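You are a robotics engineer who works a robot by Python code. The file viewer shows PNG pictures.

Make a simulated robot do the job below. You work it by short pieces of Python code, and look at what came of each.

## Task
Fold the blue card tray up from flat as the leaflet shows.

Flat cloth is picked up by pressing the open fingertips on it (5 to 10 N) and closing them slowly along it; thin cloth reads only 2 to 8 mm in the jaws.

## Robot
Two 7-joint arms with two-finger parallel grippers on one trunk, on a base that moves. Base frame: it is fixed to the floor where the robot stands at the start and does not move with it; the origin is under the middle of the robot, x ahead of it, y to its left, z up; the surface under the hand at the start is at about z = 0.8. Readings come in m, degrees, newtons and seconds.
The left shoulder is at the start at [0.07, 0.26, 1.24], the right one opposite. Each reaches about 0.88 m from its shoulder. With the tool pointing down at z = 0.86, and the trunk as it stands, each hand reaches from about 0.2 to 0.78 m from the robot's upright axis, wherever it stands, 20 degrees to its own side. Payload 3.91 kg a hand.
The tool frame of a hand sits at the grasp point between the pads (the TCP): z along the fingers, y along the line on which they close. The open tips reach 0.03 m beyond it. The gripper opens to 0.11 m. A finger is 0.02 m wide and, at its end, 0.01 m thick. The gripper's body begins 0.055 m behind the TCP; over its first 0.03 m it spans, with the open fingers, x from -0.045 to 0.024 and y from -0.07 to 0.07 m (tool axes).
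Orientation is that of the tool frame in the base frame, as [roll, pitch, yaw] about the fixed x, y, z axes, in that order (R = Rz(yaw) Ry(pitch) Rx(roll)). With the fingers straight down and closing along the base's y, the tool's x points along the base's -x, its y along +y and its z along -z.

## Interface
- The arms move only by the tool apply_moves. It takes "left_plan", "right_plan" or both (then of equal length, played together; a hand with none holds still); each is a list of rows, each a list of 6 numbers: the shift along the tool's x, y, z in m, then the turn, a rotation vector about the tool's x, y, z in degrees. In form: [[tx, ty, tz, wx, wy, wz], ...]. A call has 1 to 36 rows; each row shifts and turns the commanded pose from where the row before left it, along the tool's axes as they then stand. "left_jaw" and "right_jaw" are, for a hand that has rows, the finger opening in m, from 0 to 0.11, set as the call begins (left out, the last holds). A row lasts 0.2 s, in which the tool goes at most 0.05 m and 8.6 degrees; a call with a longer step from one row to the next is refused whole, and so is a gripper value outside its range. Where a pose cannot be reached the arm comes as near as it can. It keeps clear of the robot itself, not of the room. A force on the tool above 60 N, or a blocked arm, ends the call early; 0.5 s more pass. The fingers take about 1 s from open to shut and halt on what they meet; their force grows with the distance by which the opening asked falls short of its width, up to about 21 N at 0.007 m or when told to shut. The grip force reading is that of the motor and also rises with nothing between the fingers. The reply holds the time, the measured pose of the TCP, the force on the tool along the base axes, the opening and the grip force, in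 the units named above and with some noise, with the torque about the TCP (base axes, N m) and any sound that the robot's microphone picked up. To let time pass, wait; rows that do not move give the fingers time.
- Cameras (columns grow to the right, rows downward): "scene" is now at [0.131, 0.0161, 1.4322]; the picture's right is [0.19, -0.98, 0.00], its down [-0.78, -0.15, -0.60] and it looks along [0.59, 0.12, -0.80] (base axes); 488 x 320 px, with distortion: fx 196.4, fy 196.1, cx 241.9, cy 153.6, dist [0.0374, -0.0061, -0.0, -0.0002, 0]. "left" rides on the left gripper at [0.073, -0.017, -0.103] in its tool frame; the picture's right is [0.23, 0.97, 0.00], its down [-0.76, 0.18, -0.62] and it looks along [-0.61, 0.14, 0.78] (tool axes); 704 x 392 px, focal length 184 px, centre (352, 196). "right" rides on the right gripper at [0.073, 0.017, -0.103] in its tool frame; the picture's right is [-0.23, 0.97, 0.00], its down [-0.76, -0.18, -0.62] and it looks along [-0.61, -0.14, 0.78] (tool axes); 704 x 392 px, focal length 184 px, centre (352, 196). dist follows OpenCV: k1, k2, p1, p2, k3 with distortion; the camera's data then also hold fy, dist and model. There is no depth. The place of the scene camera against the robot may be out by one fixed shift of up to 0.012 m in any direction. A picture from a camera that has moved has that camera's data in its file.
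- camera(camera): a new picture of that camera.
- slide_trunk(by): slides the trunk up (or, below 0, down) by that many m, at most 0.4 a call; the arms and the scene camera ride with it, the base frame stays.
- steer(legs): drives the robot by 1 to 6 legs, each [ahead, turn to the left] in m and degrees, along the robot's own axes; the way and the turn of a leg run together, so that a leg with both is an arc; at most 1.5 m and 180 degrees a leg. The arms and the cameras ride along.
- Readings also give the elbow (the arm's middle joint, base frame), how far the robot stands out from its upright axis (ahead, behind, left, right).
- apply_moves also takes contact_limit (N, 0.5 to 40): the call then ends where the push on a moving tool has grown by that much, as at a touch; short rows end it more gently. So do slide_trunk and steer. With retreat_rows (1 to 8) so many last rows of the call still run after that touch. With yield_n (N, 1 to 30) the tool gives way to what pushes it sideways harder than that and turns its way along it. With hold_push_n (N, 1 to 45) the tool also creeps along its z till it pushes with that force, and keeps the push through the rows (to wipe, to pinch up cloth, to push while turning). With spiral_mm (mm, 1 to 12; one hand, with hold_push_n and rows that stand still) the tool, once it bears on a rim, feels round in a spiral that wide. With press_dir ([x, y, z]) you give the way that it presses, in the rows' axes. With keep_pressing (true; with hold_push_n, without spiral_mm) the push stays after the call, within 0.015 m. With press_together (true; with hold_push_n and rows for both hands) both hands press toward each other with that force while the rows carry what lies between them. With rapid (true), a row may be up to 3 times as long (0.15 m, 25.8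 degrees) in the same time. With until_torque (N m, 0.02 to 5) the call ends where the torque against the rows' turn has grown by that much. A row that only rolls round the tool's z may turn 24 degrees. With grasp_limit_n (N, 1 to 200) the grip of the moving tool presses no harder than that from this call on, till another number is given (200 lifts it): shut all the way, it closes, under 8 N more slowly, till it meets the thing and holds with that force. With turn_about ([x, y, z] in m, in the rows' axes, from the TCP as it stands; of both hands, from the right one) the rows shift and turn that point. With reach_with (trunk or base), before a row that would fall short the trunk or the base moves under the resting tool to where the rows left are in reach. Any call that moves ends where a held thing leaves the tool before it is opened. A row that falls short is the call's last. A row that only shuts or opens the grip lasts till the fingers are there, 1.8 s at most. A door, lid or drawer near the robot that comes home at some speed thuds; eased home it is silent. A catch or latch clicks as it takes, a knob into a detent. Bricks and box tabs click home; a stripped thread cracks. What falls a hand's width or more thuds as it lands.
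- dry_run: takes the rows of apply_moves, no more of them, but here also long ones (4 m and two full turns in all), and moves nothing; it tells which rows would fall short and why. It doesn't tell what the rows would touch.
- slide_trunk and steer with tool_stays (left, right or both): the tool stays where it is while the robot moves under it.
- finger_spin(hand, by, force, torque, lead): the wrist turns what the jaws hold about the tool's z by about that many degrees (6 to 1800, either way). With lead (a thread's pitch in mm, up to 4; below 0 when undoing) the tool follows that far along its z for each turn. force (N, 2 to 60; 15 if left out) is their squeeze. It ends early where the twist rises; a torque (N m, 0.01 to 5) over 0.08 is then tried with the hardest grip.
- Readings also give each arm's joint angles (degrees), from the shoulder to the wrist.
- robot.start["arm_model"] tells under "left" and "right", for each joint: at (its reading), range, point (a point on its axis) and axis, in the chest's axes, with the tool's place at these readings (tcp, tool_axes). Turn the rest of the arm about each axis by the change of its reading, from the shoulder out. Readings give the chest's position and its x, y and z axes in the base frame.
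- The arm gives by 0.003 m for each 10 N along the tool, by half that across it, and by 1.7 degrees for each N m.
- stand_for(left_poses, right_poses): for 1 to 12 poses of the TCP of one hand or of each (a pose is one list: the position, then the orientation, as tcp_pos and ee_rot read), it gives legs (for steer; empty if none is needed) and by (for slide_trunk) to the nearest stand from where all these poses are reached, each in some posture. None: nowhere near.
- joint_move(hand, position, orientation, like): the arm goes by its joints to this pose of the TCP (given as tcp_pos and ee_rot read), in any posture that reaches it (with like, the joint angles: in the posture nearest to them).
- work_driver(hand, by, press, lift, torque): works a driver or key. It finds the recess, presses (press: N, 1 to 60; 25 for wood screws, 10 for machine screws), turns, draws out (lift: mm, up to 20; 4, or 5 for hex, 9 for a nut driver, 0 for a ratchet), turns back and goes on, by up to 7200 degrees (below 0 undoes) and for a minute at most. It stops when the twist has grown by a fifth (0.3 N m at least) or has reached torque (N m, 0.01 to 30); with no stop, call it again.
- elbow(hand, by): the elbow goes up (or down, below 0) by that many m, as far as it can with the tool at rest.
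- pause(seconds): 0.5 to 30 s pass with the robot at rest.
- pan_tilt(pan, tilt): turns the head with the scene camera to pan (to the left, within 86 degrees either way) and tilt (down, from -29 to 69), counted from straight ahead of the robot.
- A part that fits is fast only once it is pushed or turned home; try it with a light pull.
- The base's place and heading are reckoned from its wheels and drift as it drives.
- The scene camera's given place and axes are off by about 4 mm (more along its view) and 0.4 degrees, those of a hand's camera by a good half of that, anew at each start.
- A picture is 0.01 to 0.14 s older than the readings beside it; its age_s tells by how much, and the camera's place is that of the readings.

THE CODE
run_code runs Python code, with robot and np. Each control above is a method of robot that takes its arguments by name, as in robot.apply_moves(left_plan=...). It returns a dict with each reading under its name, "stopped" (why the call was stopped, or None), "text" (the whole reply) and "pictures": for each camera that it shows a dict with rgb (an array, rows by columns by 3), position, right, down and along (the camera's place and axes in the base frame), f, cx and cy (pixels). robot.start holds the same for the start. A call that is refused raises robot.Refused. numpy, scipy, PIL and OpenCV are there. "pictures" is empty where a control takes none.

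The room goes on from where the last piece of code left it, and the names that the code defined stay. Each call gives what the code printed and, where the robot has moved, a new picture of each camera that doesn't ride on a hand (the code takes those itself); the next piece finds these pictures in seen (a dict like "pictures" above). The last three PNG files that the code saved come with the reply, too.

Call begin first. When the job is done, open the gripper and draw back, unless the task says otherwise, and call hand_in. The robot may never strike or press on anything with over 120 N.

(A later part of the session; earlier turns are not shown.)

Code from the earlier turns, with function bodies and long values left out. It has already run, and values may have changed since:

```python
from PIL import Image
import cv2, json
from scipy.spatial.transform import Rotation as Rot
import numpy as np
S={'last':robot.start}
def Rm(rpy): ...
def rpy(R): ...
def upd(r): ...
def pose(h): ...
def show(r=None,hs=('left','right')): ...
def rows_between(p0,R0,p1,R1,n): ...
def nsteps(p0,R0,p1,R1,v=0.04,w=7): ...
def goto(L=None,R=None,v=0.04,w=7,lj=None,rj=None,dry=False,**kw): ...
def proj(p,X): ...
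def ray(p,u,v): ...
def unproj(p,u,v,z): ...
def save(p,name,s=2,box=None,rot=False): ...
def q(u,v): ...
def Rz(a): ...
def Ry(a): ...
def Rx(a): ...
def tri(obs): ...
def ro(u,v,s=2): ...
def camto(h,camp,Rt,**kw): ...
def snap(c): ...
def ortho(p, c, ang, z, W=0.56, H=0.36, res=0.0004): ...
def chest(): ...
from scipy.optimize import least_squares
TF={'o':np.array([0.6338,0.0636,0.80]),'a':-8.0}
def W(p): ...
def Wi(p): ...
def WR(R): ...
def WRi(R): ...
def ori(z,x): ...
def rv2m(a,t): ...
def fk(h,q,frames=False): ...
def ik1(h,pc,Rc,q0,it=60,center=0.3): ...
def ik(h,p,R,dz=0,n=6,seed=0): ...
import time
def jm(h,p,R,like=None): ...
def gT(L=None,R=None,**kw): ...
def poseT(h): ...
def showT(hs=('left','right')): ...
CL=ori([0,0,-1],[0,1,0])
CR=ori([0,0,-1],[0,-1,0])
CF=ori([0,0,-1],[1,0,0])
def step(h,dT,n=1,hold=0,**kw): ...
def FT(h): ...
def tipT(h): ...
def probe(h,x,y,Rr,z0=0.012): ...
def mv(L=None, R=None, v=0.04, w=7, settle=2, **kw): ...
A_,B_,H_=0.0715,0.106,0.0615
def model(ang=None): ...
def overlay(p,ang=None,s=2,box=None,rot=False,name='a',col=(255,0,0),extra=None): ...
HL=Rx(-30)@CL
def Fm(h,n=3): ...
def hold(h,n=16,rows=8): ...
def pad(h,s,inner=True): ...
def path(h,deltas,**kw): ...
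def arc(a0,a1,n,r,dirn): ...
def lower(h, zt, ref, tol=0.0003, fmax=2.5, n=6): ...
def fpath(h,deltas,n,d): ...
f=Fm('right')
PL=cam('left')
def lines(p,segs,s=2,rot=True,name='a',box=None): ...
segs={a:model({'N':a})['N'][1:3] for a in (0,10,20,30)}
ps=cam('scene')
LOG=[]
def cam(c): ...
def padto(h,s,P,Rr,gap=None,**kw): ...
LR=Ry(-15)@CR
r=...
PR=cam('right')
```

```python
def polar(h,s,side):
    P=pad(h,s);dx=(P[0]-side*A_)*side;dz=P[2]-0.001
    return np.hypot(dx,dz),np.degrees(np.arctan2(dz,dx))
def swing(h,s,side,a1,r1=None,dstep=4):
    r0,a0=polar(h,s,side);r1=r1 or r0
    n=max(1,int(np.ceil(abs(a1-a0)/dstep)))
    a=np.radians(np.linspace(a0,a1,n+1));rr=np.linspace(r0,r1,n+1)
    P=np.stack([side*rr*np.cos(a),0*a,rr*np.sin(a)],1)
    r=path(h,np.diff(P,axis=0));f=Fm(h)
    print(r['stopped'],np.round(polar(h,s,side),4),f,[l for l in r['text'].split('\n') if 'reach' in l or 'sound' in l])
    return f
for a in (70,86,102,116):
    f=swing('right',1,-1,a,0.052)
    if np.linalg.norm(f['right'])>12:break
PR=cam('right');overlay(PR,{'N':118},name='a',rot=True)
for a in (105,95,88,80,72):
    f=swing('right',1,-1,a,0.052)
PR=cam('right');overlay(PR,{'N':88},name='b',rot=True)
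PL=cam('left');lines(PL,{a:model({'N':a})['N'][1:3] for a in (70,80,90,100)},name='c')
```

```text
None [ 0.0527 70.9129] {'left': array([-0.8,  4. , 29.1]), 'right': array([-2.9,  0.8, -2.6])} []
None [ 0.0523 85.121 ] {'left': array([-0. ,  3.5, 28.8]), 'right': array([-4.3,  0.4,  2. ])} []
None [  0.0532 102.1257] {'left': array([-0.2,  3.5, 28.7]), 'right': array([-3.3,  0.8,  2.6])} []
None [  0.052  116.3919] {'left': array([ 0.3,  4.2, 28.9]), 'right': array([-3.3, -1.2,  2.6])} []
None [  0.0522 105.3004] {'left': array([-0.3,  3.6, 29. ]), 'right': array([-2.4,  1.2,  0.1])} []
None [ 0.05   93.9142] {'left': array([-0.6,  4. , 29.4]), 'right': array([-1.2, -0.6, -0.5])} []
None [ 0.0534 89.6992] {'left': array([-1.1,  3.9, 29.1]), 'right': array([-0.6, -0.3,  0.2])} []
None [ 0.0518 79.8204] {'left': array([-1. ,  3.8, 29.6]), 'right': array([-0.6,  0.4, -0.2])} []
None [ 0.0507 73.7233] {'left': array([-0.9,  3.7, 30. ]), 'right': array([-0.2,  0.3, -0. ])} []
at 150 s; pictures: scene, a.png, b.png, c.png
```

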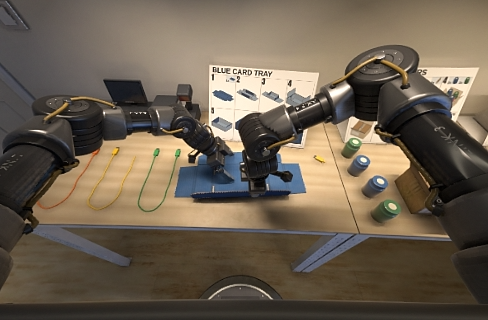

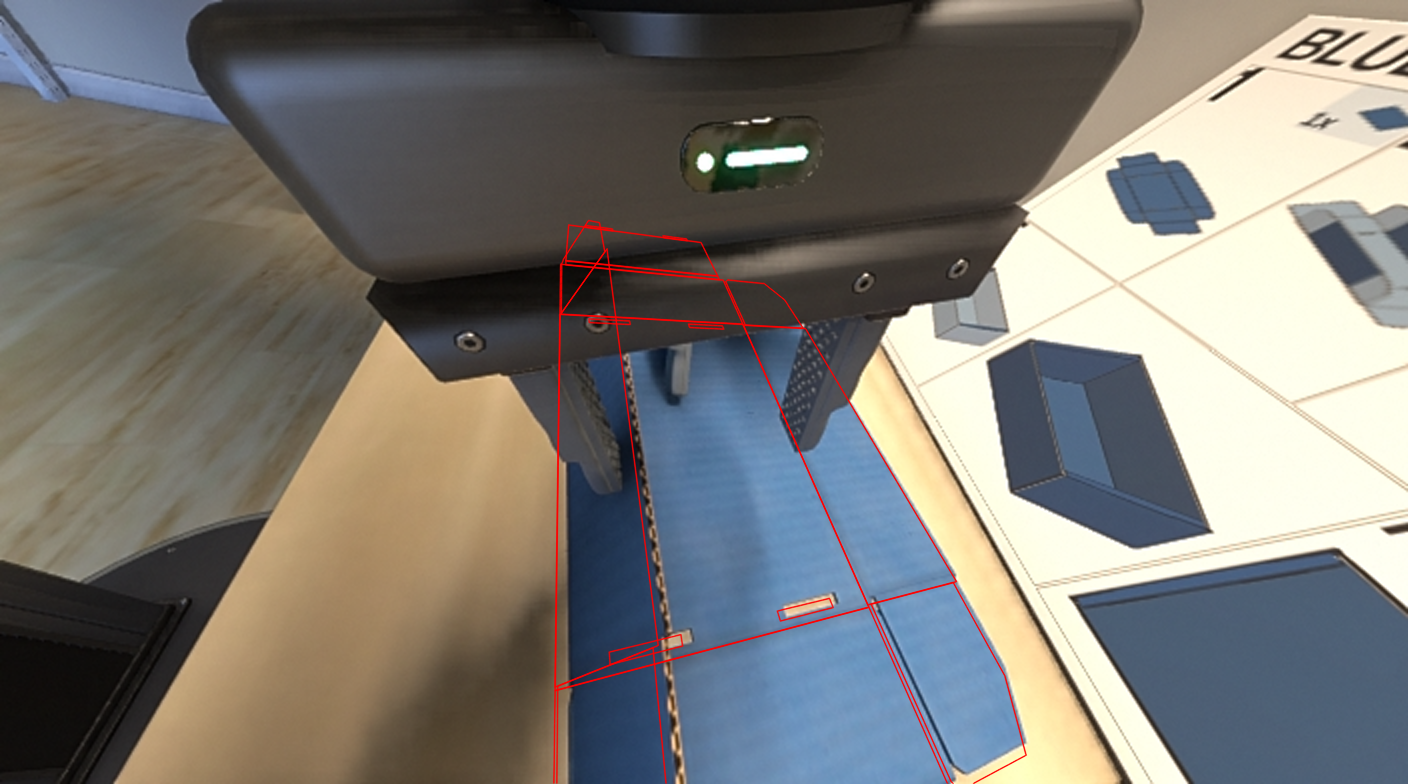

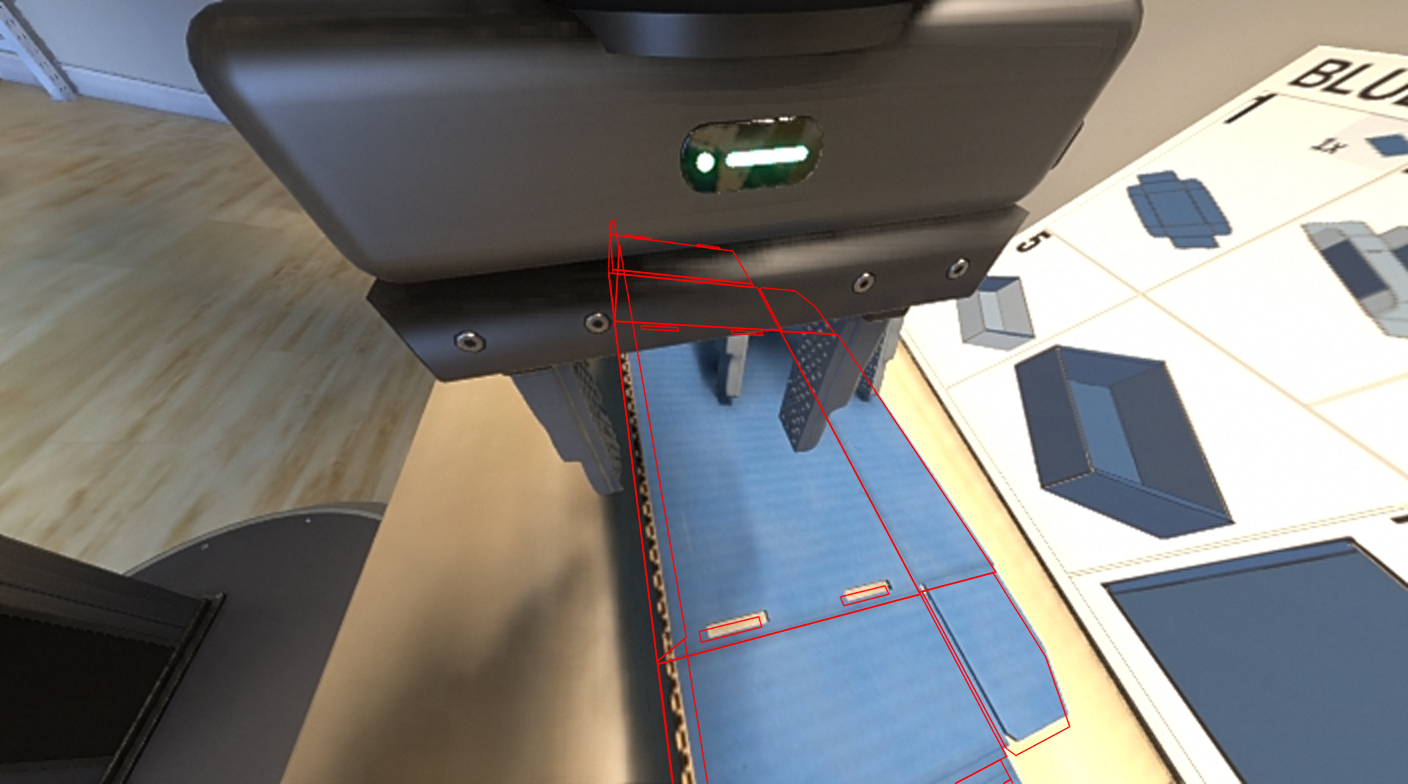

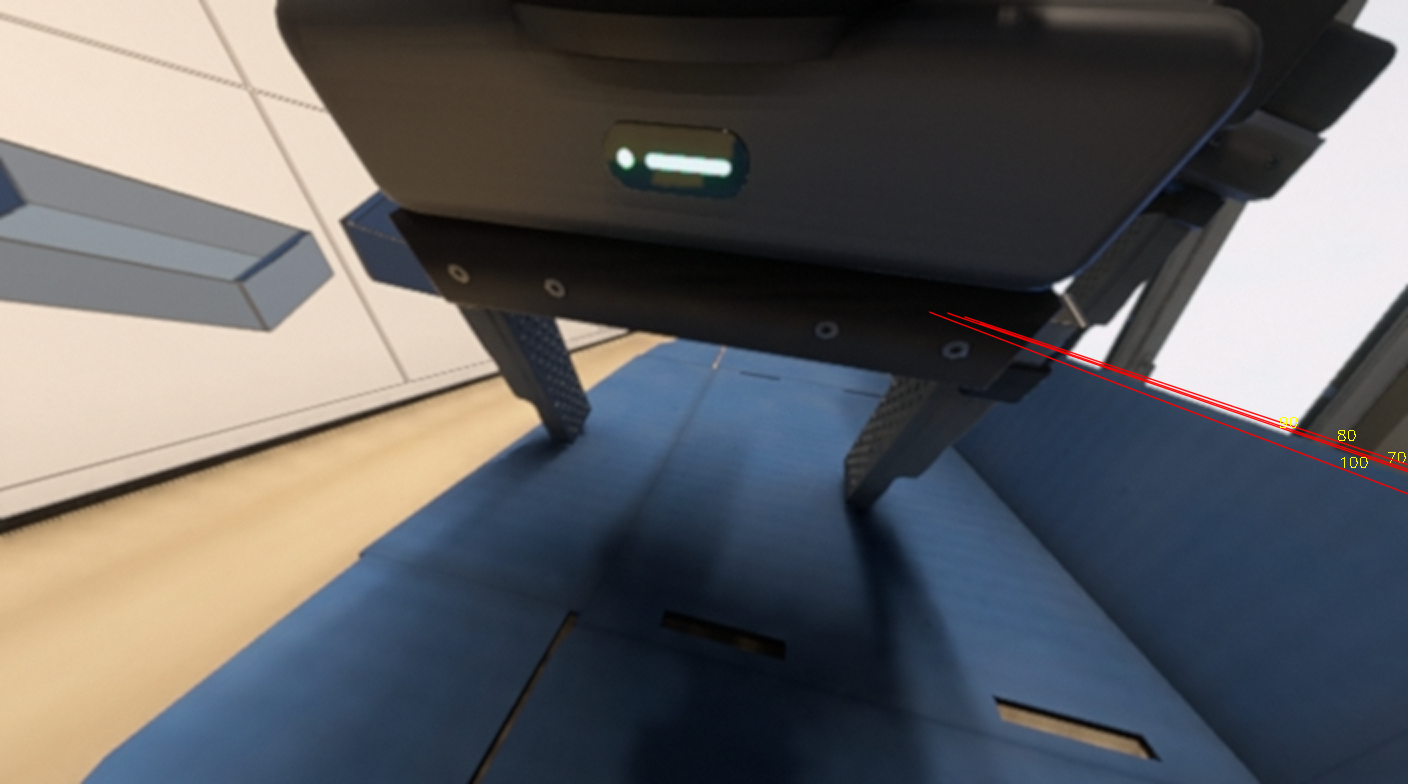

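```python
TF['o']=W([0.0012,0.0008,0])
for a in (100,118,128):
    f=swing('right',1,-1,a,0.052)
    if np.linalg.norm(f['right'])>12:break
upd(robot.pause(seconds=1))
PR=cam('right');overlay(PR,{'N':130},name='a',rot=True)
for a in (105,90,76):
    f=swing('right',1,-1,a,0.052)
PR=cam('right');overlay(PR,{'N':90},name='b',rot=True)
```

```text
None [ 0.052  96.2149] {'left': array([-0.3,  3.3, 29.3]), 'right': array([-2.2,  1.4,  0.8])} []
None [  0.0539 118.0606] {'left': array([-0. ,  3.5, 29.1]), 'right': array([-3.1, -0.4,  1.3])} []
None [  0.0525 128.2678] {'left': array([ 0.3,  3.5, 29.3]), 'right': array([-1.3, -0.5,  5.2])} []
None [  0.0492 105.518 ] {'left': array([-0.5,  3.4, 29.7]), 'right': array([-0.9,  0.3, -0.1])} []
None [ 0.053  90.8447] {'left': array([-0.6,  3.4, 30.4]), 'right': array([-0.1, -0. , -0.2])} []
None [ 0.053  74.4802] {'left': array([ 0.1,  3.5, 29.7]), 'right': array([-0.1, -0.1,  0.3])} []
at 163 s; pictures: scene, a.png, b.png
```

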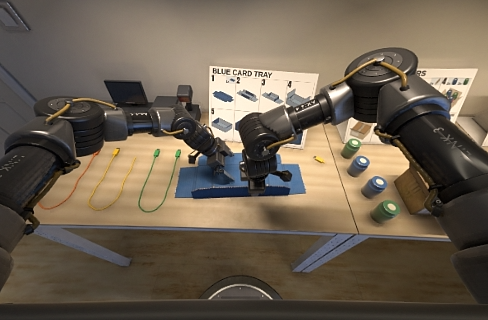

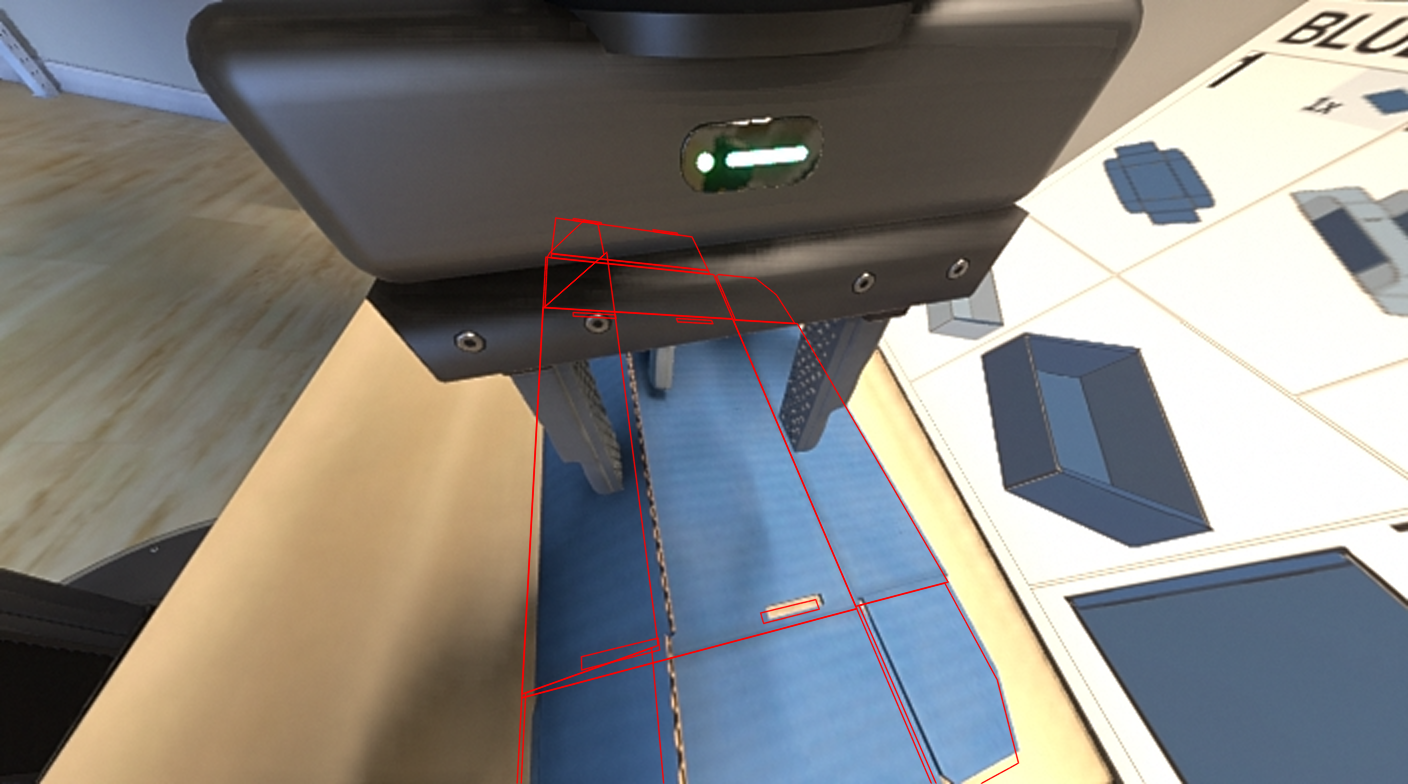

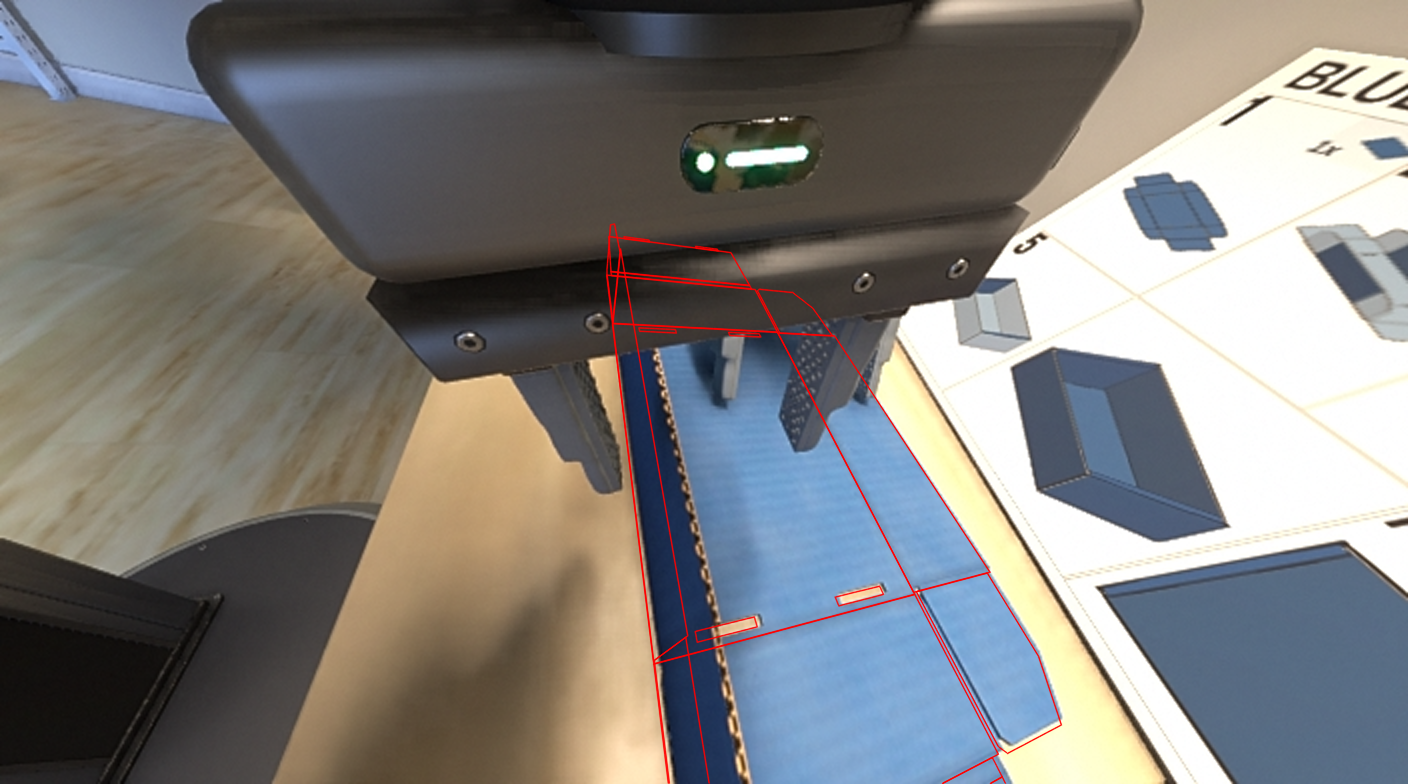

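```python
step('right',[-0.003,0,0.04],n=2)
LF=Ry(3)@CR
padto('right',-1,[0.10,-0.09,0.10],LF)
step('left',[0,0,0.018],n=2)
mv(L=([0.012,0.03,0.018],HL),lj=0.076,settle=5)
hold('left',30,rows=12);print(Fm('left'),tipT('left')*1000)
padto('right',-1,[0.140,-0.06,0.03],LF)
padto('right',-1,[0.140,-0.022,0.012],LF,v=0.01);showT()
PR=cam('right');overlay(PR,{'N':97},name='a',rot=True)
PL=cam('left');overlay(PL,{'N':97},name='b',rot=True)
```

```text
{'left': array([-3.4,  5.2, 29.4]), 'right': array([0. , 0.1, 0.2])} [12.1127 30.1699  7.7777]
t 176.4 stopped: None
  left tcp [12.2 45.3 33.6] tip [12.1 30.1  7.8] z [-0.   -0.51 -0.86] x [ 0.    0.86 -0.51] F [-3.3  4.5 28.6] gap 0.0757 q [76, 21, -108, 85, -39, 2, 64]
  right tcp [107.9 -21.5  42.8] tip [106.3 -21.5  12.8] z [-0.05 -0.   -1.  ] x [ 0. -1.  0.] F [0.6 0.7 0.9] gap 0.0698 q [80, -22, -146, 22, -56, 44, 60]
  ! left_mean force: [-2.46, 5.3, 28.9]
  ! right_mean force: [0.1, 0.27, -0.08]
at 176 s; pictures: scene, a.png, b.png
```

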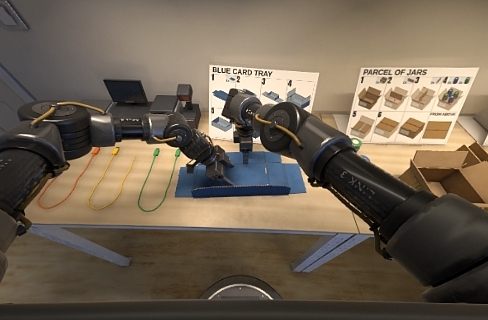

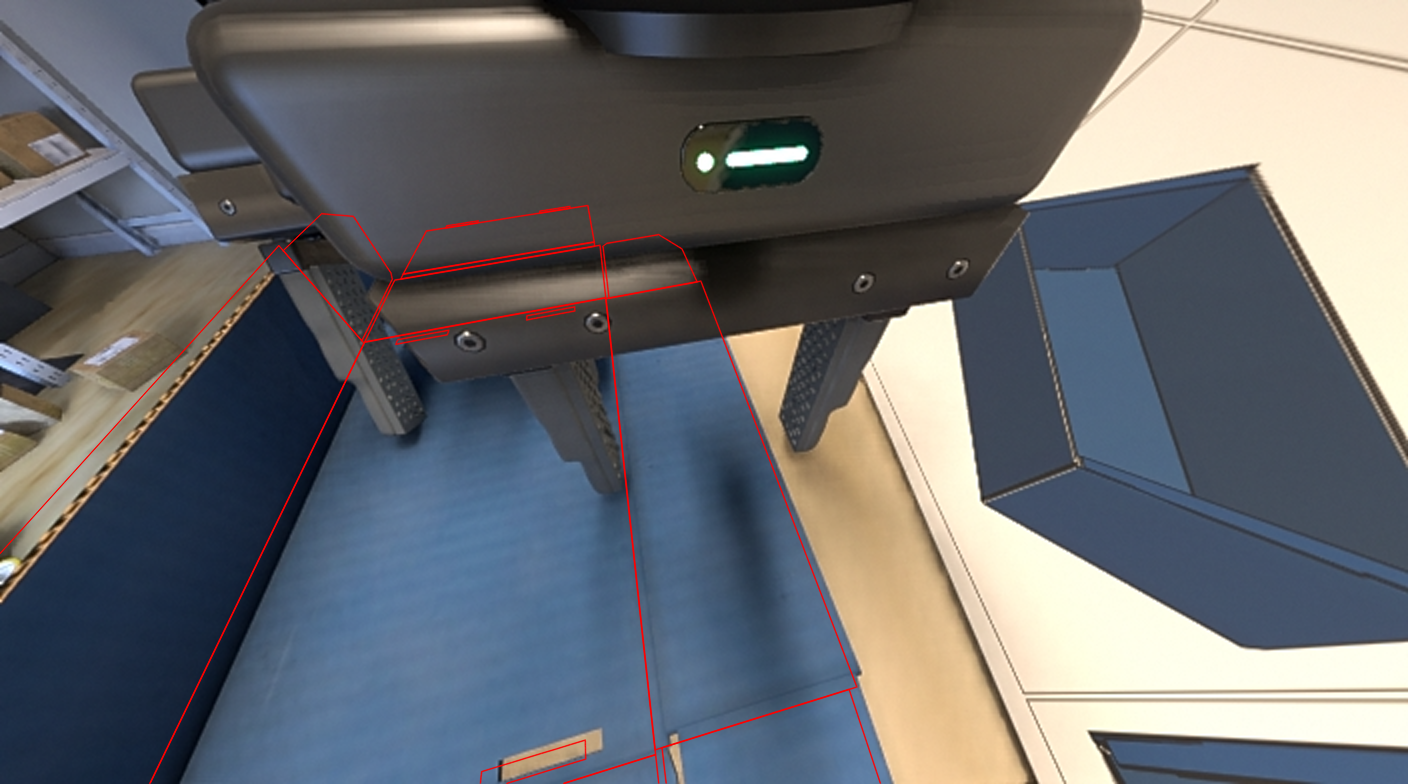

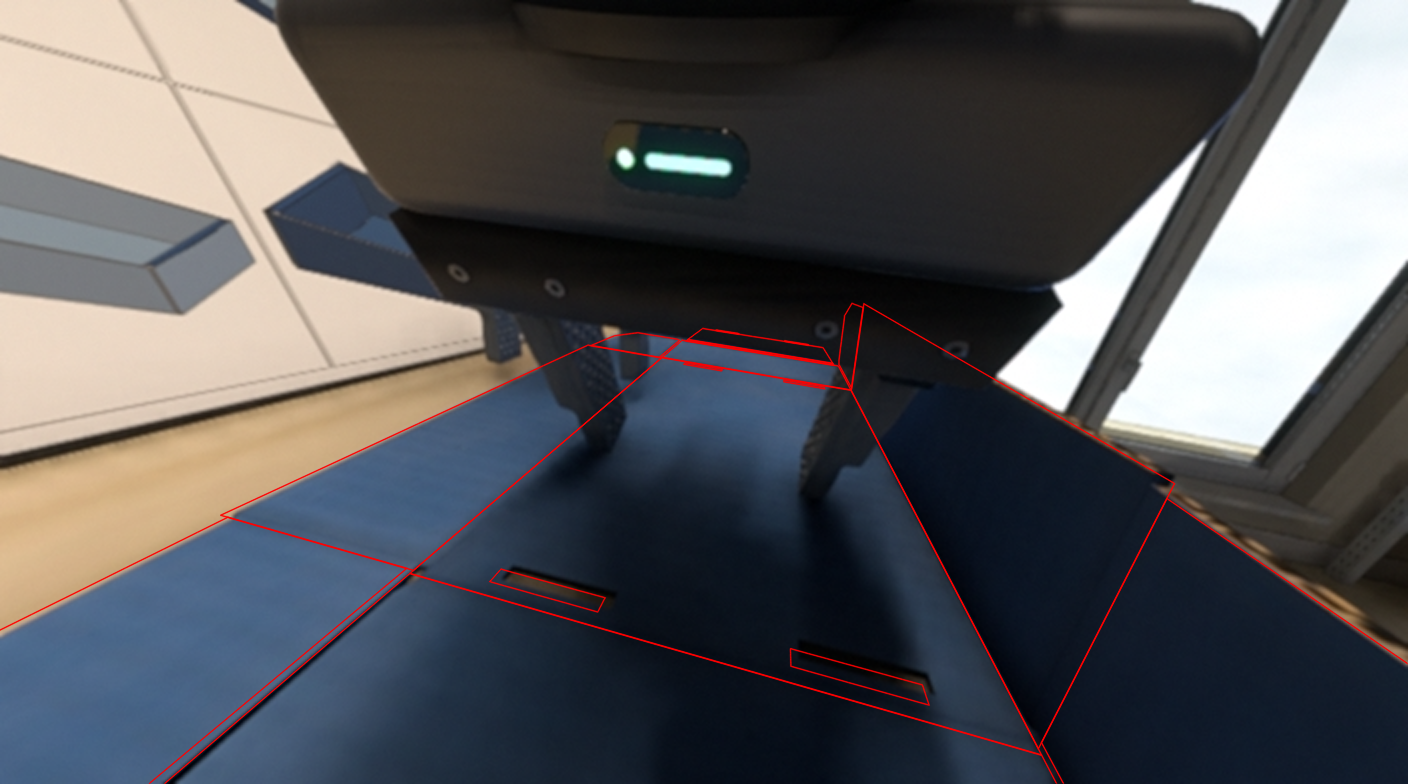

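```python
print(S['last']['chest position'],S['last']['trunk travel left (down, up)'])
step('left',[0,0,0.02],n=2)
mv(L=([0.0,0.12,0.13],HL),R=([0.0,-0.10,0.13],CR));showT()
r=upd(robot.steer(legs=[[0.06,0]]));print(r['stopped'],r['robot x, y, heading'],r['chest position']);showT()
```

```text
[0.1147, 0.144, 1.2569] [-0.767, 0.173]
t 180.4 stopped: None
  left tcp [ -0.3 136.4 155.4] tip [ -0.4 121.3 129.4] z [-0.   -0.5  -0.87] x [ 0.    0.87 -0.5 ] F [-0.3  0.7 -1.1] gap 0.0761 q [90, 38, -103, 106, -49, 7, 70]
  right tcp [ -2.5 -98.5 164.3] tip [ -2.5 -98.4 134.3] z [-0.  0. -1.] x [ 0. -1. -0.] F [-0.2  0.1  0.2] gap 0.0698 q [100, 12, -111, 96, -70, 8, 82]
  ! left_mean force: [-0.04, -0.33, 0.06]
  ! right_mean force: [-0.09, -0.19, 0.31]
None [0.1743, 0.1305, -9.8] [0.1782, 0.1327, 1.249]
t 182.0 stopped: None
  left tcp [ 60.1 132.9 155. ] tip [ 60.1 117.8 129.1] z [-0.   -0.5  -0.86] x [ 0.    0.86 -0.5 ] F [-0.2  0.8  0.6] gap 0.0761 q [90, 37, -103, 106, -49, 7, 70]
  right tcp [  59.2 -100.1  162.7] tip [  59.1 -100.1  132.7] z [-0.  0. -1.] x [-0. -1. -0.] F [-0.6 -0.3 -0.7] gap 0.0698 q [100, 12, -111, 96, -70, 8, 82]
at 182 s; pictures: scene
```

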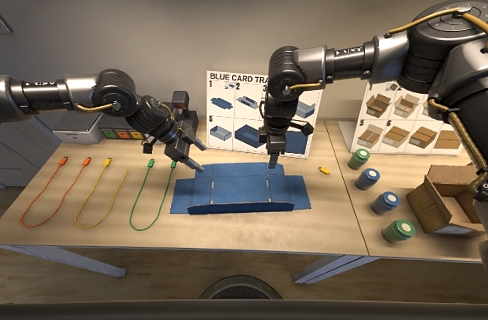

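```python
V=[]
def grab(c):
    upd(robot.pause(seconds=0.5));p=cam(c);p['c']=c;return p
mv(L=([0.0,0.25,0.16],CL))
for tip,Rr in (([0.0,-0.10,0.12],CR),([0.02,0.02,0.10],Rx(-10)@CR),([-0.02,-0.05,0.12],CF),([-0.03,0.0,0.14],Rz(-60)@CR)):
    mv(R=(tip,Rr),rj=0.11);V.append(grab('right'))
mv(R=([0.0,-0.25,0.16],CR))
for tip,Rr in (([0.0,0.10,0.12],CL),([0.02,-0.02,0.10],Rx(10)@CL),([-0.02,0.05,0.12],CF),([-0.03,0.0,0.14],Rz(60)@CL)):
    mv(L=(tip,Rr),lj=0.11);V.append(grab('left'))
mv(L=([0.0,0.25,0.16],CL));showT()
V.append(grab('scene'))
ims=[]
for p in V[:8]:
    overlay(p,{'N':97},s=1,rot=True,name='t');ims.append(np.array(Image.open('t.png')))
Image.fromarray(np.vstack([np.hstack(ims[i:i+2]) for i in range(0,8,2)])).save('a.png')
import os;os.remove('t.png')
```

```text
t 223.8 stopped: None
  left tcp [ -3.1 252.2 190.8] tip [ -3.  252.2 160.8] z [ 0.  0. -1.] x [-0.  1.  0.] F [-0.7 -1.1  0. ] gap 0.1101 q [110, 36, -118, 123, -68, 5, 86]
  right tcp [  -0.3 -252.   190.8] tip [  -0.3 -251.9  160.8] z [-0.  0. -1.] x [-0.01 -1.   -0.  ] F [-0.4  0.6  0.3] gap 0.1101 q [112, 34, -122, 118, -65, 8, 79]
  ! left_mean force: [-0.4, -0.15, -0.25]
  ! right_mean force: [0.05, -0.48, -0.12]
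at 224 s; pictures: scene, a.png
```

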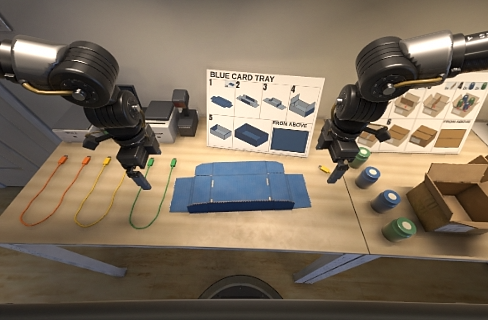

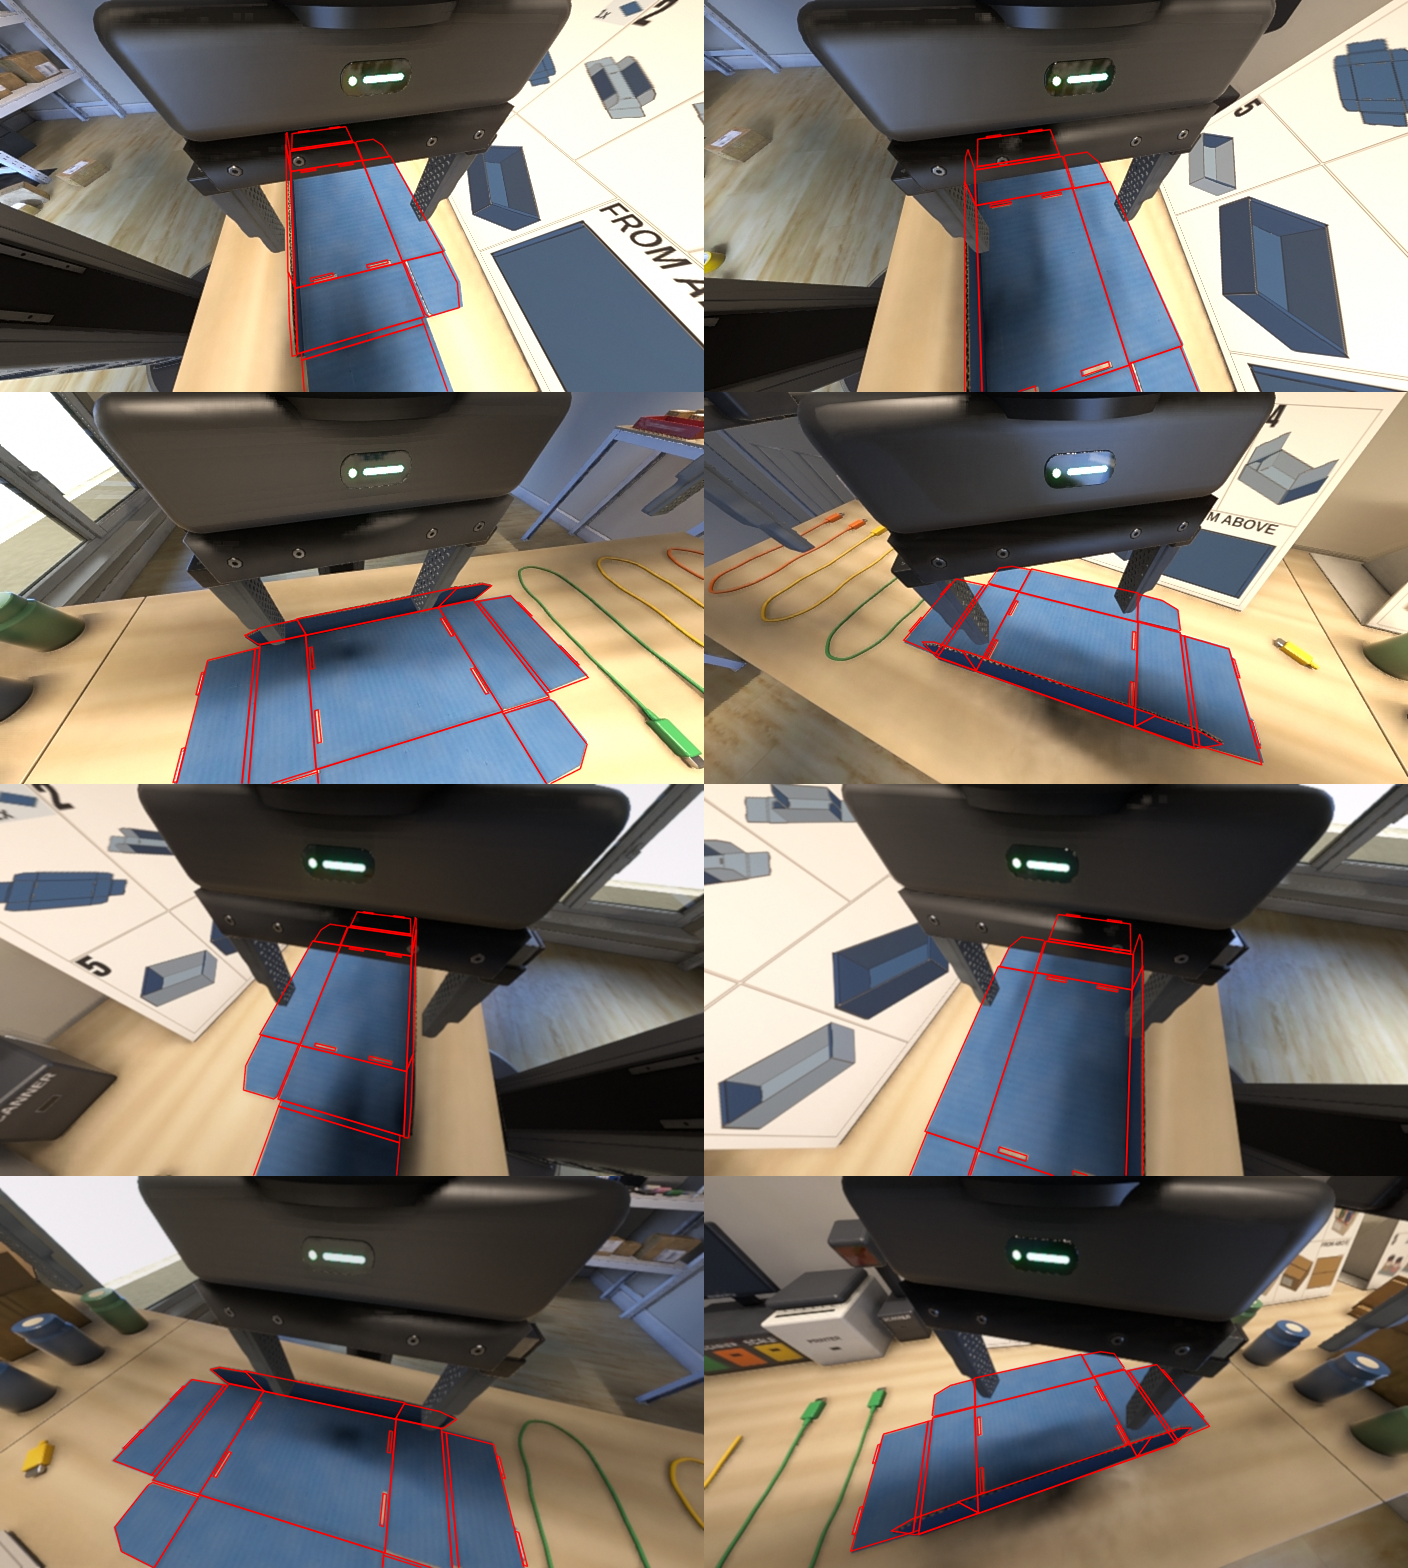

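```python
TH=0.00125
CAL={'left':np.zeros(6),'right':np.zeros(6),'scene':np.zeros(6)}
def calp(p,cal=None):
    c=(cal or CAL)[p['c']];M=np.stack([p['right'],p['down'],p['along']],1)
    M2=M@Rot.from_rotvec(c[3:]).as_matrix();q=dict(p)
    q['position']=p['position']+M@c[:3];q['right'],q['down'],q['along']=M2.T;return q
ANG=dict(N=97,F=0,NL=0,NR=0,FL=0,FR=0,L=0,R=0,Ls=0,Rs=0,Li=0,Ri=0)
def pnormal(P):
    n=np.cross(P[1]-P[0],P[2]-P[0]);return n/np.linalg.norm(n)
def inpoly(P,n,X):
    s=np.stack([np.cross(P[(i+1)%len(P)]-P[i],X-P[i])@n for i in range(len(P))]);return np.all(s>=0,0)|np.all(s<=0,0)
def blueness(p):
    if 'bl' not in p:
        im=p['rgb'].astype(np.float32);p['bl']=(im[...,2]-im[...,0]);p['sum']=im.sum(2)
    return p['bl'],p['sum']
def toW(X,o,a): return X@Rz(a).T+o
def samples(p,ang,o,a,R=5,skip=()):
    M=model(ang);cT=Rz(-a)@(p['position']-o);bl,sm=blueness(p);out=[]
    solid={k:P for k,P in M.items() if 'slot' not in k and 'tab' not in k}
    ts=np.arange(-R,R+0.01,0.25)
    for k,P in M.items():
        if 'tab' in k or k in skip: continue
        n=pnormal(P);sg=np.sign((cT-P[0])@n);ctr=P.mean(0)
        if abs((cT-ctr)@n)/np.linalg.norm(cT-ctr)<0.12: continue
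        for i in range(len(P)):
            j=(i+1)%len(P);Ln=np.linalg.norm(P[j]-P[i])
            if Ln<0.003: continue
            m=max(1,int(Ln/0.006));t=(np.arange(m)+0.5)/m
            X=P[i]+np.outer(t,P[j]-P[i])+sg*n*0.00125
            vis=(X-cT)@(Rz(-a)@p['along'])>0.03
            for k2,P2_ in solid.items():
                if k2==k or ('slot' in k and k2=='base'): continue
                n2=pnormal(P2_);den=(X-cT)@n2;den[np.abs(den)<1e-9]=1e-9;u=((P2_[0]-cT)@n2)/den
                vis&=~((u>0)&(u<0.975)&inpoly(P2_,n2,cT+u[:,None]*(X-cT)))
            if not vis.any(): continue
            e=(P[j]-P[i])/Ln;outw=np.cross(e,n);outw*=np.sign(outw@(P[i]-ctr))*(-1 if 'slot' in k else 1)
            uv=proj(p,toW(X,o,a));te=proj(p,toW(X+e*1e-3,o,a))-uv;ow=proj(p,toW(X+outw*1e-3,o,a))-uv
            nn=np.stack([-te[:,1],te[:,0]],1);nn/=np.linalg.norm(nn,axis=1)[:,None]+1e-12;nn*=np.sign((nn*ow).sum(1))[:,None]
            Hh,Ww=bl.shape;vis&=(uv[:,0]>R+2)&(uv[:,0]<Ww-R-3)&(uv[:,1]>R+2)&(uv[:,1]<Hh-R-3)
            if p['c']!='scene': vis&=uv[:,1]<215
            for ii in np.where(vis)[0]:
                pts_=(uv[ii]+np.outer(ts,nn[ii])).astype(np.float32)
                b=cv2.remap(bl,pts_[:,0:1],pts_[:,1:2],cv2.INTER_LINEAR)[:,0];s_=cv2.remap(sm,pts_[:,0:1],pts_[:,1:2],cv2.INTER_LINEAR)[:,0]
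                lo=np.argmin(b)
                if lo<4 or b[lo]>-8: continue
                hi=np.argmax(b[:lo])
                if b[hi]<18 or b[hi]/s_[hi]<0.13: continue
                mid=(b[hi]+b[lo])/2;c_=hi+np.argmax(b[hi:lo+1]<mid)
                tt=ts[c_-1]+0.25*(b[c_-1]-mid)/(b[c_-1]-b[c_])
                out.append((k,i,j,t[ii],sg,*(uv[ii]+tt*nn[ii]),*nn[ii]))
    return out
def fit(views,free=(),pose_=True,cal=(),Rs=(8,5,3),skip=(),verbose=True):
    global ANG
    for R in Rs:
        Sm=[samples(calp(p),ANG,TF['o'],TF['a'],R,skip) for p in views]
        arr=[np.array([s[3:] for s in sm]).reshape(-1,6) for sm in Sm]
        def unpack(x):
            o=TF['o']+np.r_[x[:2]/1000,0]*pose_;a=TF['a']+x[2]*pose_;g=dict(ANG)
            for i,k in enumerate(free): g[k]+=x[3+i]
            C=dict(CAL)
            for i,c in enumerate(cal): d=x[3+len(free)+6*i:][:6];C[c]=CAL[c]+np.r_[d[:3]/1000,np.radians(d[3:])]
            return o,a,g,C
        def res(x):
            o,a,g,C=unpack(x);M=model(g);Nn={k:pnormal(P) for k,P in M.items()};out=[]
            for p,sm,ar in zip(views,Sm,arr):
                if not sm: continue
                X=np.array([M[s[0]][s[1]]*(1-s[3])+M[s[0]][s[2]]*s[3]+s[4]*0.00125*Nn[s[0]] for s in sm])
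                out.append(((proj(calp(p,C),toW(X,o,a))-ar[:,2:4])*ar[:,4:6]).sum(1)-S.get('bias',0))
            out.append(x[:3+len(free)]*0.05)
            for c in cal: out.append(np.r_[C[c][:3]*1000/(8 if c=='scene' else 2.5),np.degrees(C[c][3:])/0.3]*2)
            return np.concatenate(out)
        so=least_squares(res,np.zeros(3+len(free)+6*len(cal)),loss='soft_l1',f_scale=0.7,diff_step=None)
        o,a,g,C=unpack(so.x);TF['o']=o;TF['a']=a;ANG=g;CAL.update(C)
    if verbose:
        cnt={}
        for sm in Sm:
            for s in sm: cnt[s[0]]=cnt.get(s[0],0)+1
        print('pose',TF['o'],round(TF['a'],2),{k:(round(float(ANG[k]),1),cnt.get(k,0)) for k in free},'n',[len(s) for s in Sm],'med',np.round(np.median(np.abs(so.fun)),2),'mean',np.round(np.median(so.fun),2))
t0=time.time()
fit(V,free=('N','NL','NR'),cal=('left','right','scene'));print(time.time()-t0)
for c in CAL: print(c,CAL[c][:3]*1000,np.degrees(CAL[c][3:]))
overlay(calp(V[0]),ANG,rot=True,name='a');overlay(calp(V[2]),ANG,rot=True,name='b')
```

```text
pose [0.6286 0.0544 0.8   ] -7.48 {'N': (96.5, 244), 'NL': (0.1, 85), 'NR': (0.0, 80)} n [111, 97, 218, 349, 94, 95, 219, 315, 275] med 0.37 mean 0.1
6.733592748641968
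left [ 1.126  -0.5042 -0.76  ] [-0.0231 -0.117  -0.1146]
right [ 2.077  -0.8704 -0.8817] [-0.2836 -0.1191  0.0279]
scene [-2.0746  1.9886  1.4874] [ 0.0911 -0.0402 -0.009 ]
at 224 s; pictures: a.png, b.png
```

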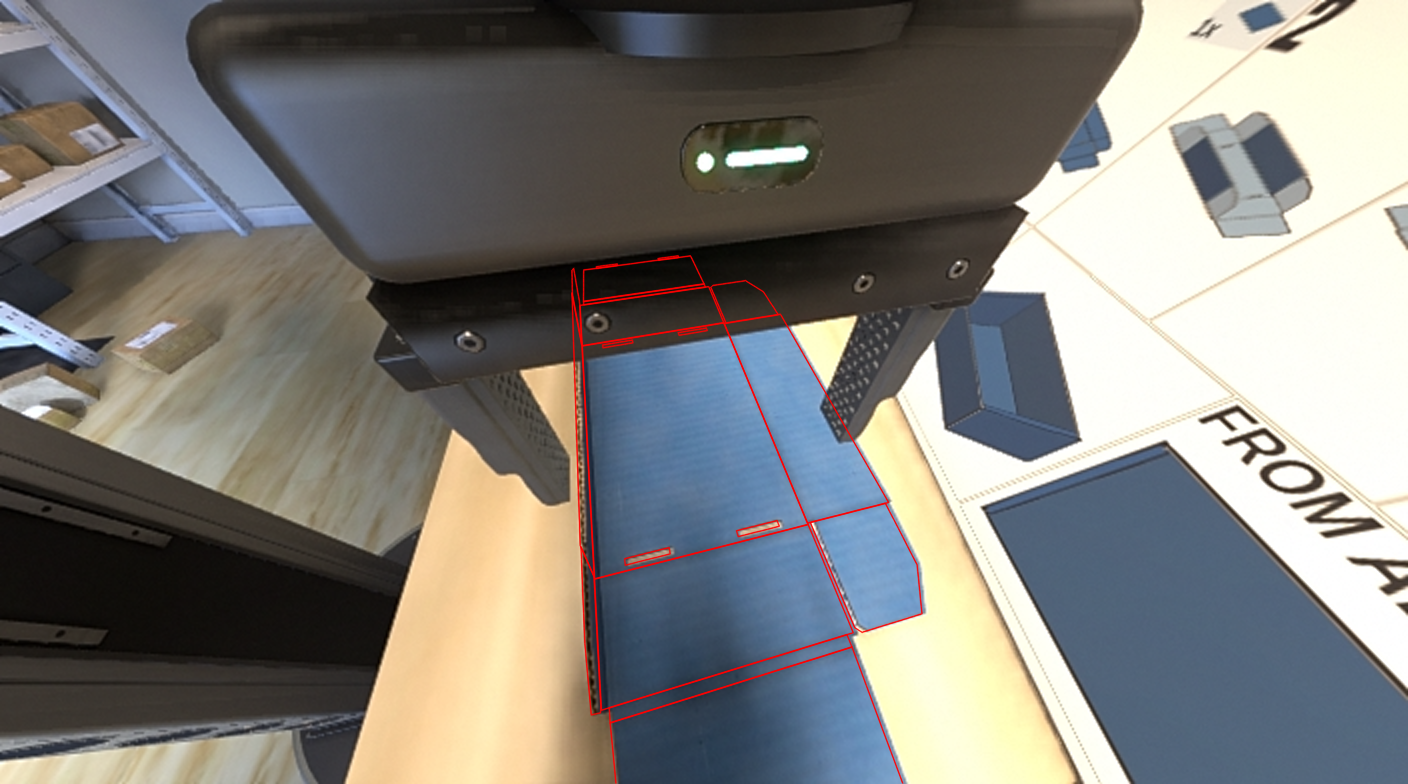

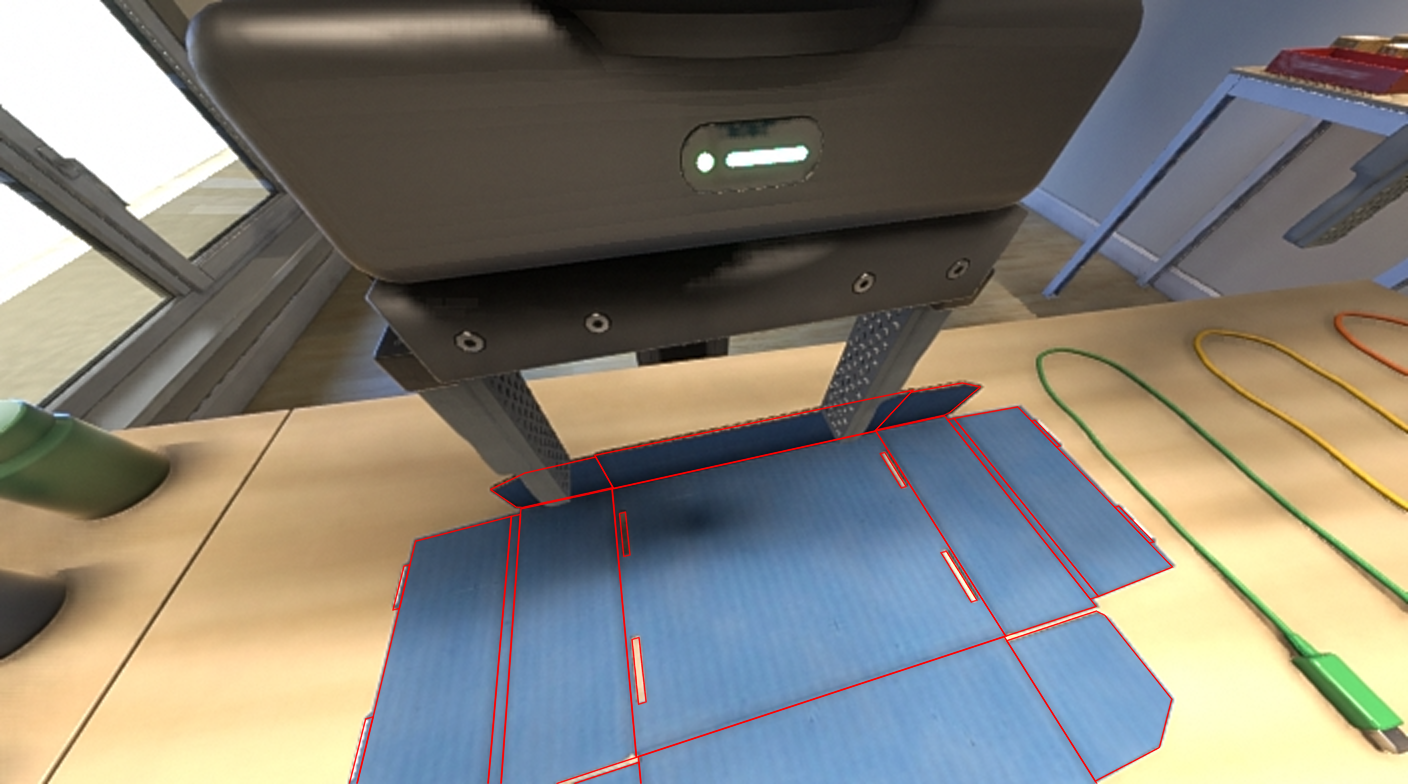

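```python
def seat(h,ref,fmin=1.5):
    # bring the fingertip down on the table
    lower(h,0.0008,ref)
    for i in range(6):
        f=Fm(h)
        if f[h][2]>fmin:break
        step(h,[0,0,-0.0005])
    print('seat',np.round(ref()*1000,1),f[h])
mv(L=([0.012,0.03,0.10],HL),lj=0.076)
mv(L=([0.012,0.03,0.018],HL),v=0.02)
hold('left',28,rows=12);print(Fm('left'),tipT('left')*1000)
padto('right',-1,[0.141,-0.08,0.10],LF,gap=0.07)
padto('right',-1,[0.141,-0.06,0.03],LF)
padto('right',-1,[0.140,-0.022,0.010],LF,v=0.01);showT()
seat('right',lambda:pad('right',-1))
step('right',[-0.0045,0,0],n=3)
r=fpath('right',[[0,0,0]]*7,8,[-1,0,0]);print(r['stopped'],np.round(pad('right',-1)*1000,1),np.round(FT('right'),1),np.round(FT('left'),1))
if FT('right')[0]>5:
  for a0,a1 in ((0,4),(4,9),(9,15),(15,22),(22,29),(29,36),(36,42)):
    a=np.radians((a0+a1)/2)
    r=fpath('right',arc(a0,a1,4,0.0615,[-1,0,0]),7.5,[-np.cos(a),0,-np.sin(a)])
    print(a1,r['stopped'],np.round(pad('right',-1)*1000,1),np.round(FT('right'),1),np.round(FT('left'),1))
    if FT('right')[0]<3:break
PR=grab('right');overlay(calp(PR),dict(ANG,F=40),name='a',rot=True)
```

```text
{'left': array([-2.4,  4.9, 27. ]), 'right': array([-0.1, -0. ,  0.4])} [13.768  30.6374  7.7581]
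t 238.2 stopped: None
  left tcp [13.8 46.  33.5] tip [13.9 30.5  7.8] z [ 0.   -0.52 -0.86] x [-0.01  0.86 -0.52] F [-1.8  4.  26.4] gap 0.0756 q [79, 25, -111, 102, -36, -7, 73]
  right tcp [106.  -23.1  44.1] tip [104.4 -23.2  14.1] z [-0.05 -0.   -1.  ] x [-0. -1.  0.] F [0.1 0.2 0.3] gap 0.0699 q [90, -8, -126, 62, -58, 19, 72]
  ! left_mean force: [-1.07, 3.92, 26.34]
  ! right_mean force: [0.2, -0.02, -0.27]
seat [138.7 -24.3   0.3] [-1.4 -0.7  2.5]
None [134.1 -22.6   0.9] [9.2 2.5 1.8] [-4.4  2.1 27.9]
4 None [133.5 -21.8   3.9] [ 8.1  0.5 -1.7] [-3.4  3.  27.2]
9 None [134.  -22.3   9.7] [ 6.9  0.4 -1.2] [-3.   2.3 26.9]
15 None [132.6 -23.7  14.3] [ 9.2 -0.2 -1.6] [-5.5  2.9 27.2]
22 None [130.  -24.1  22.8] [ 8.7 -0.7 -1.6] [-3.4  3.3 27.4]
29 None [118.6 -22.6  27. ] [-0.3 -0.  -0.3] [-1.8  2.2 26.8]
at 255 s; pictures: scene, a.png
```

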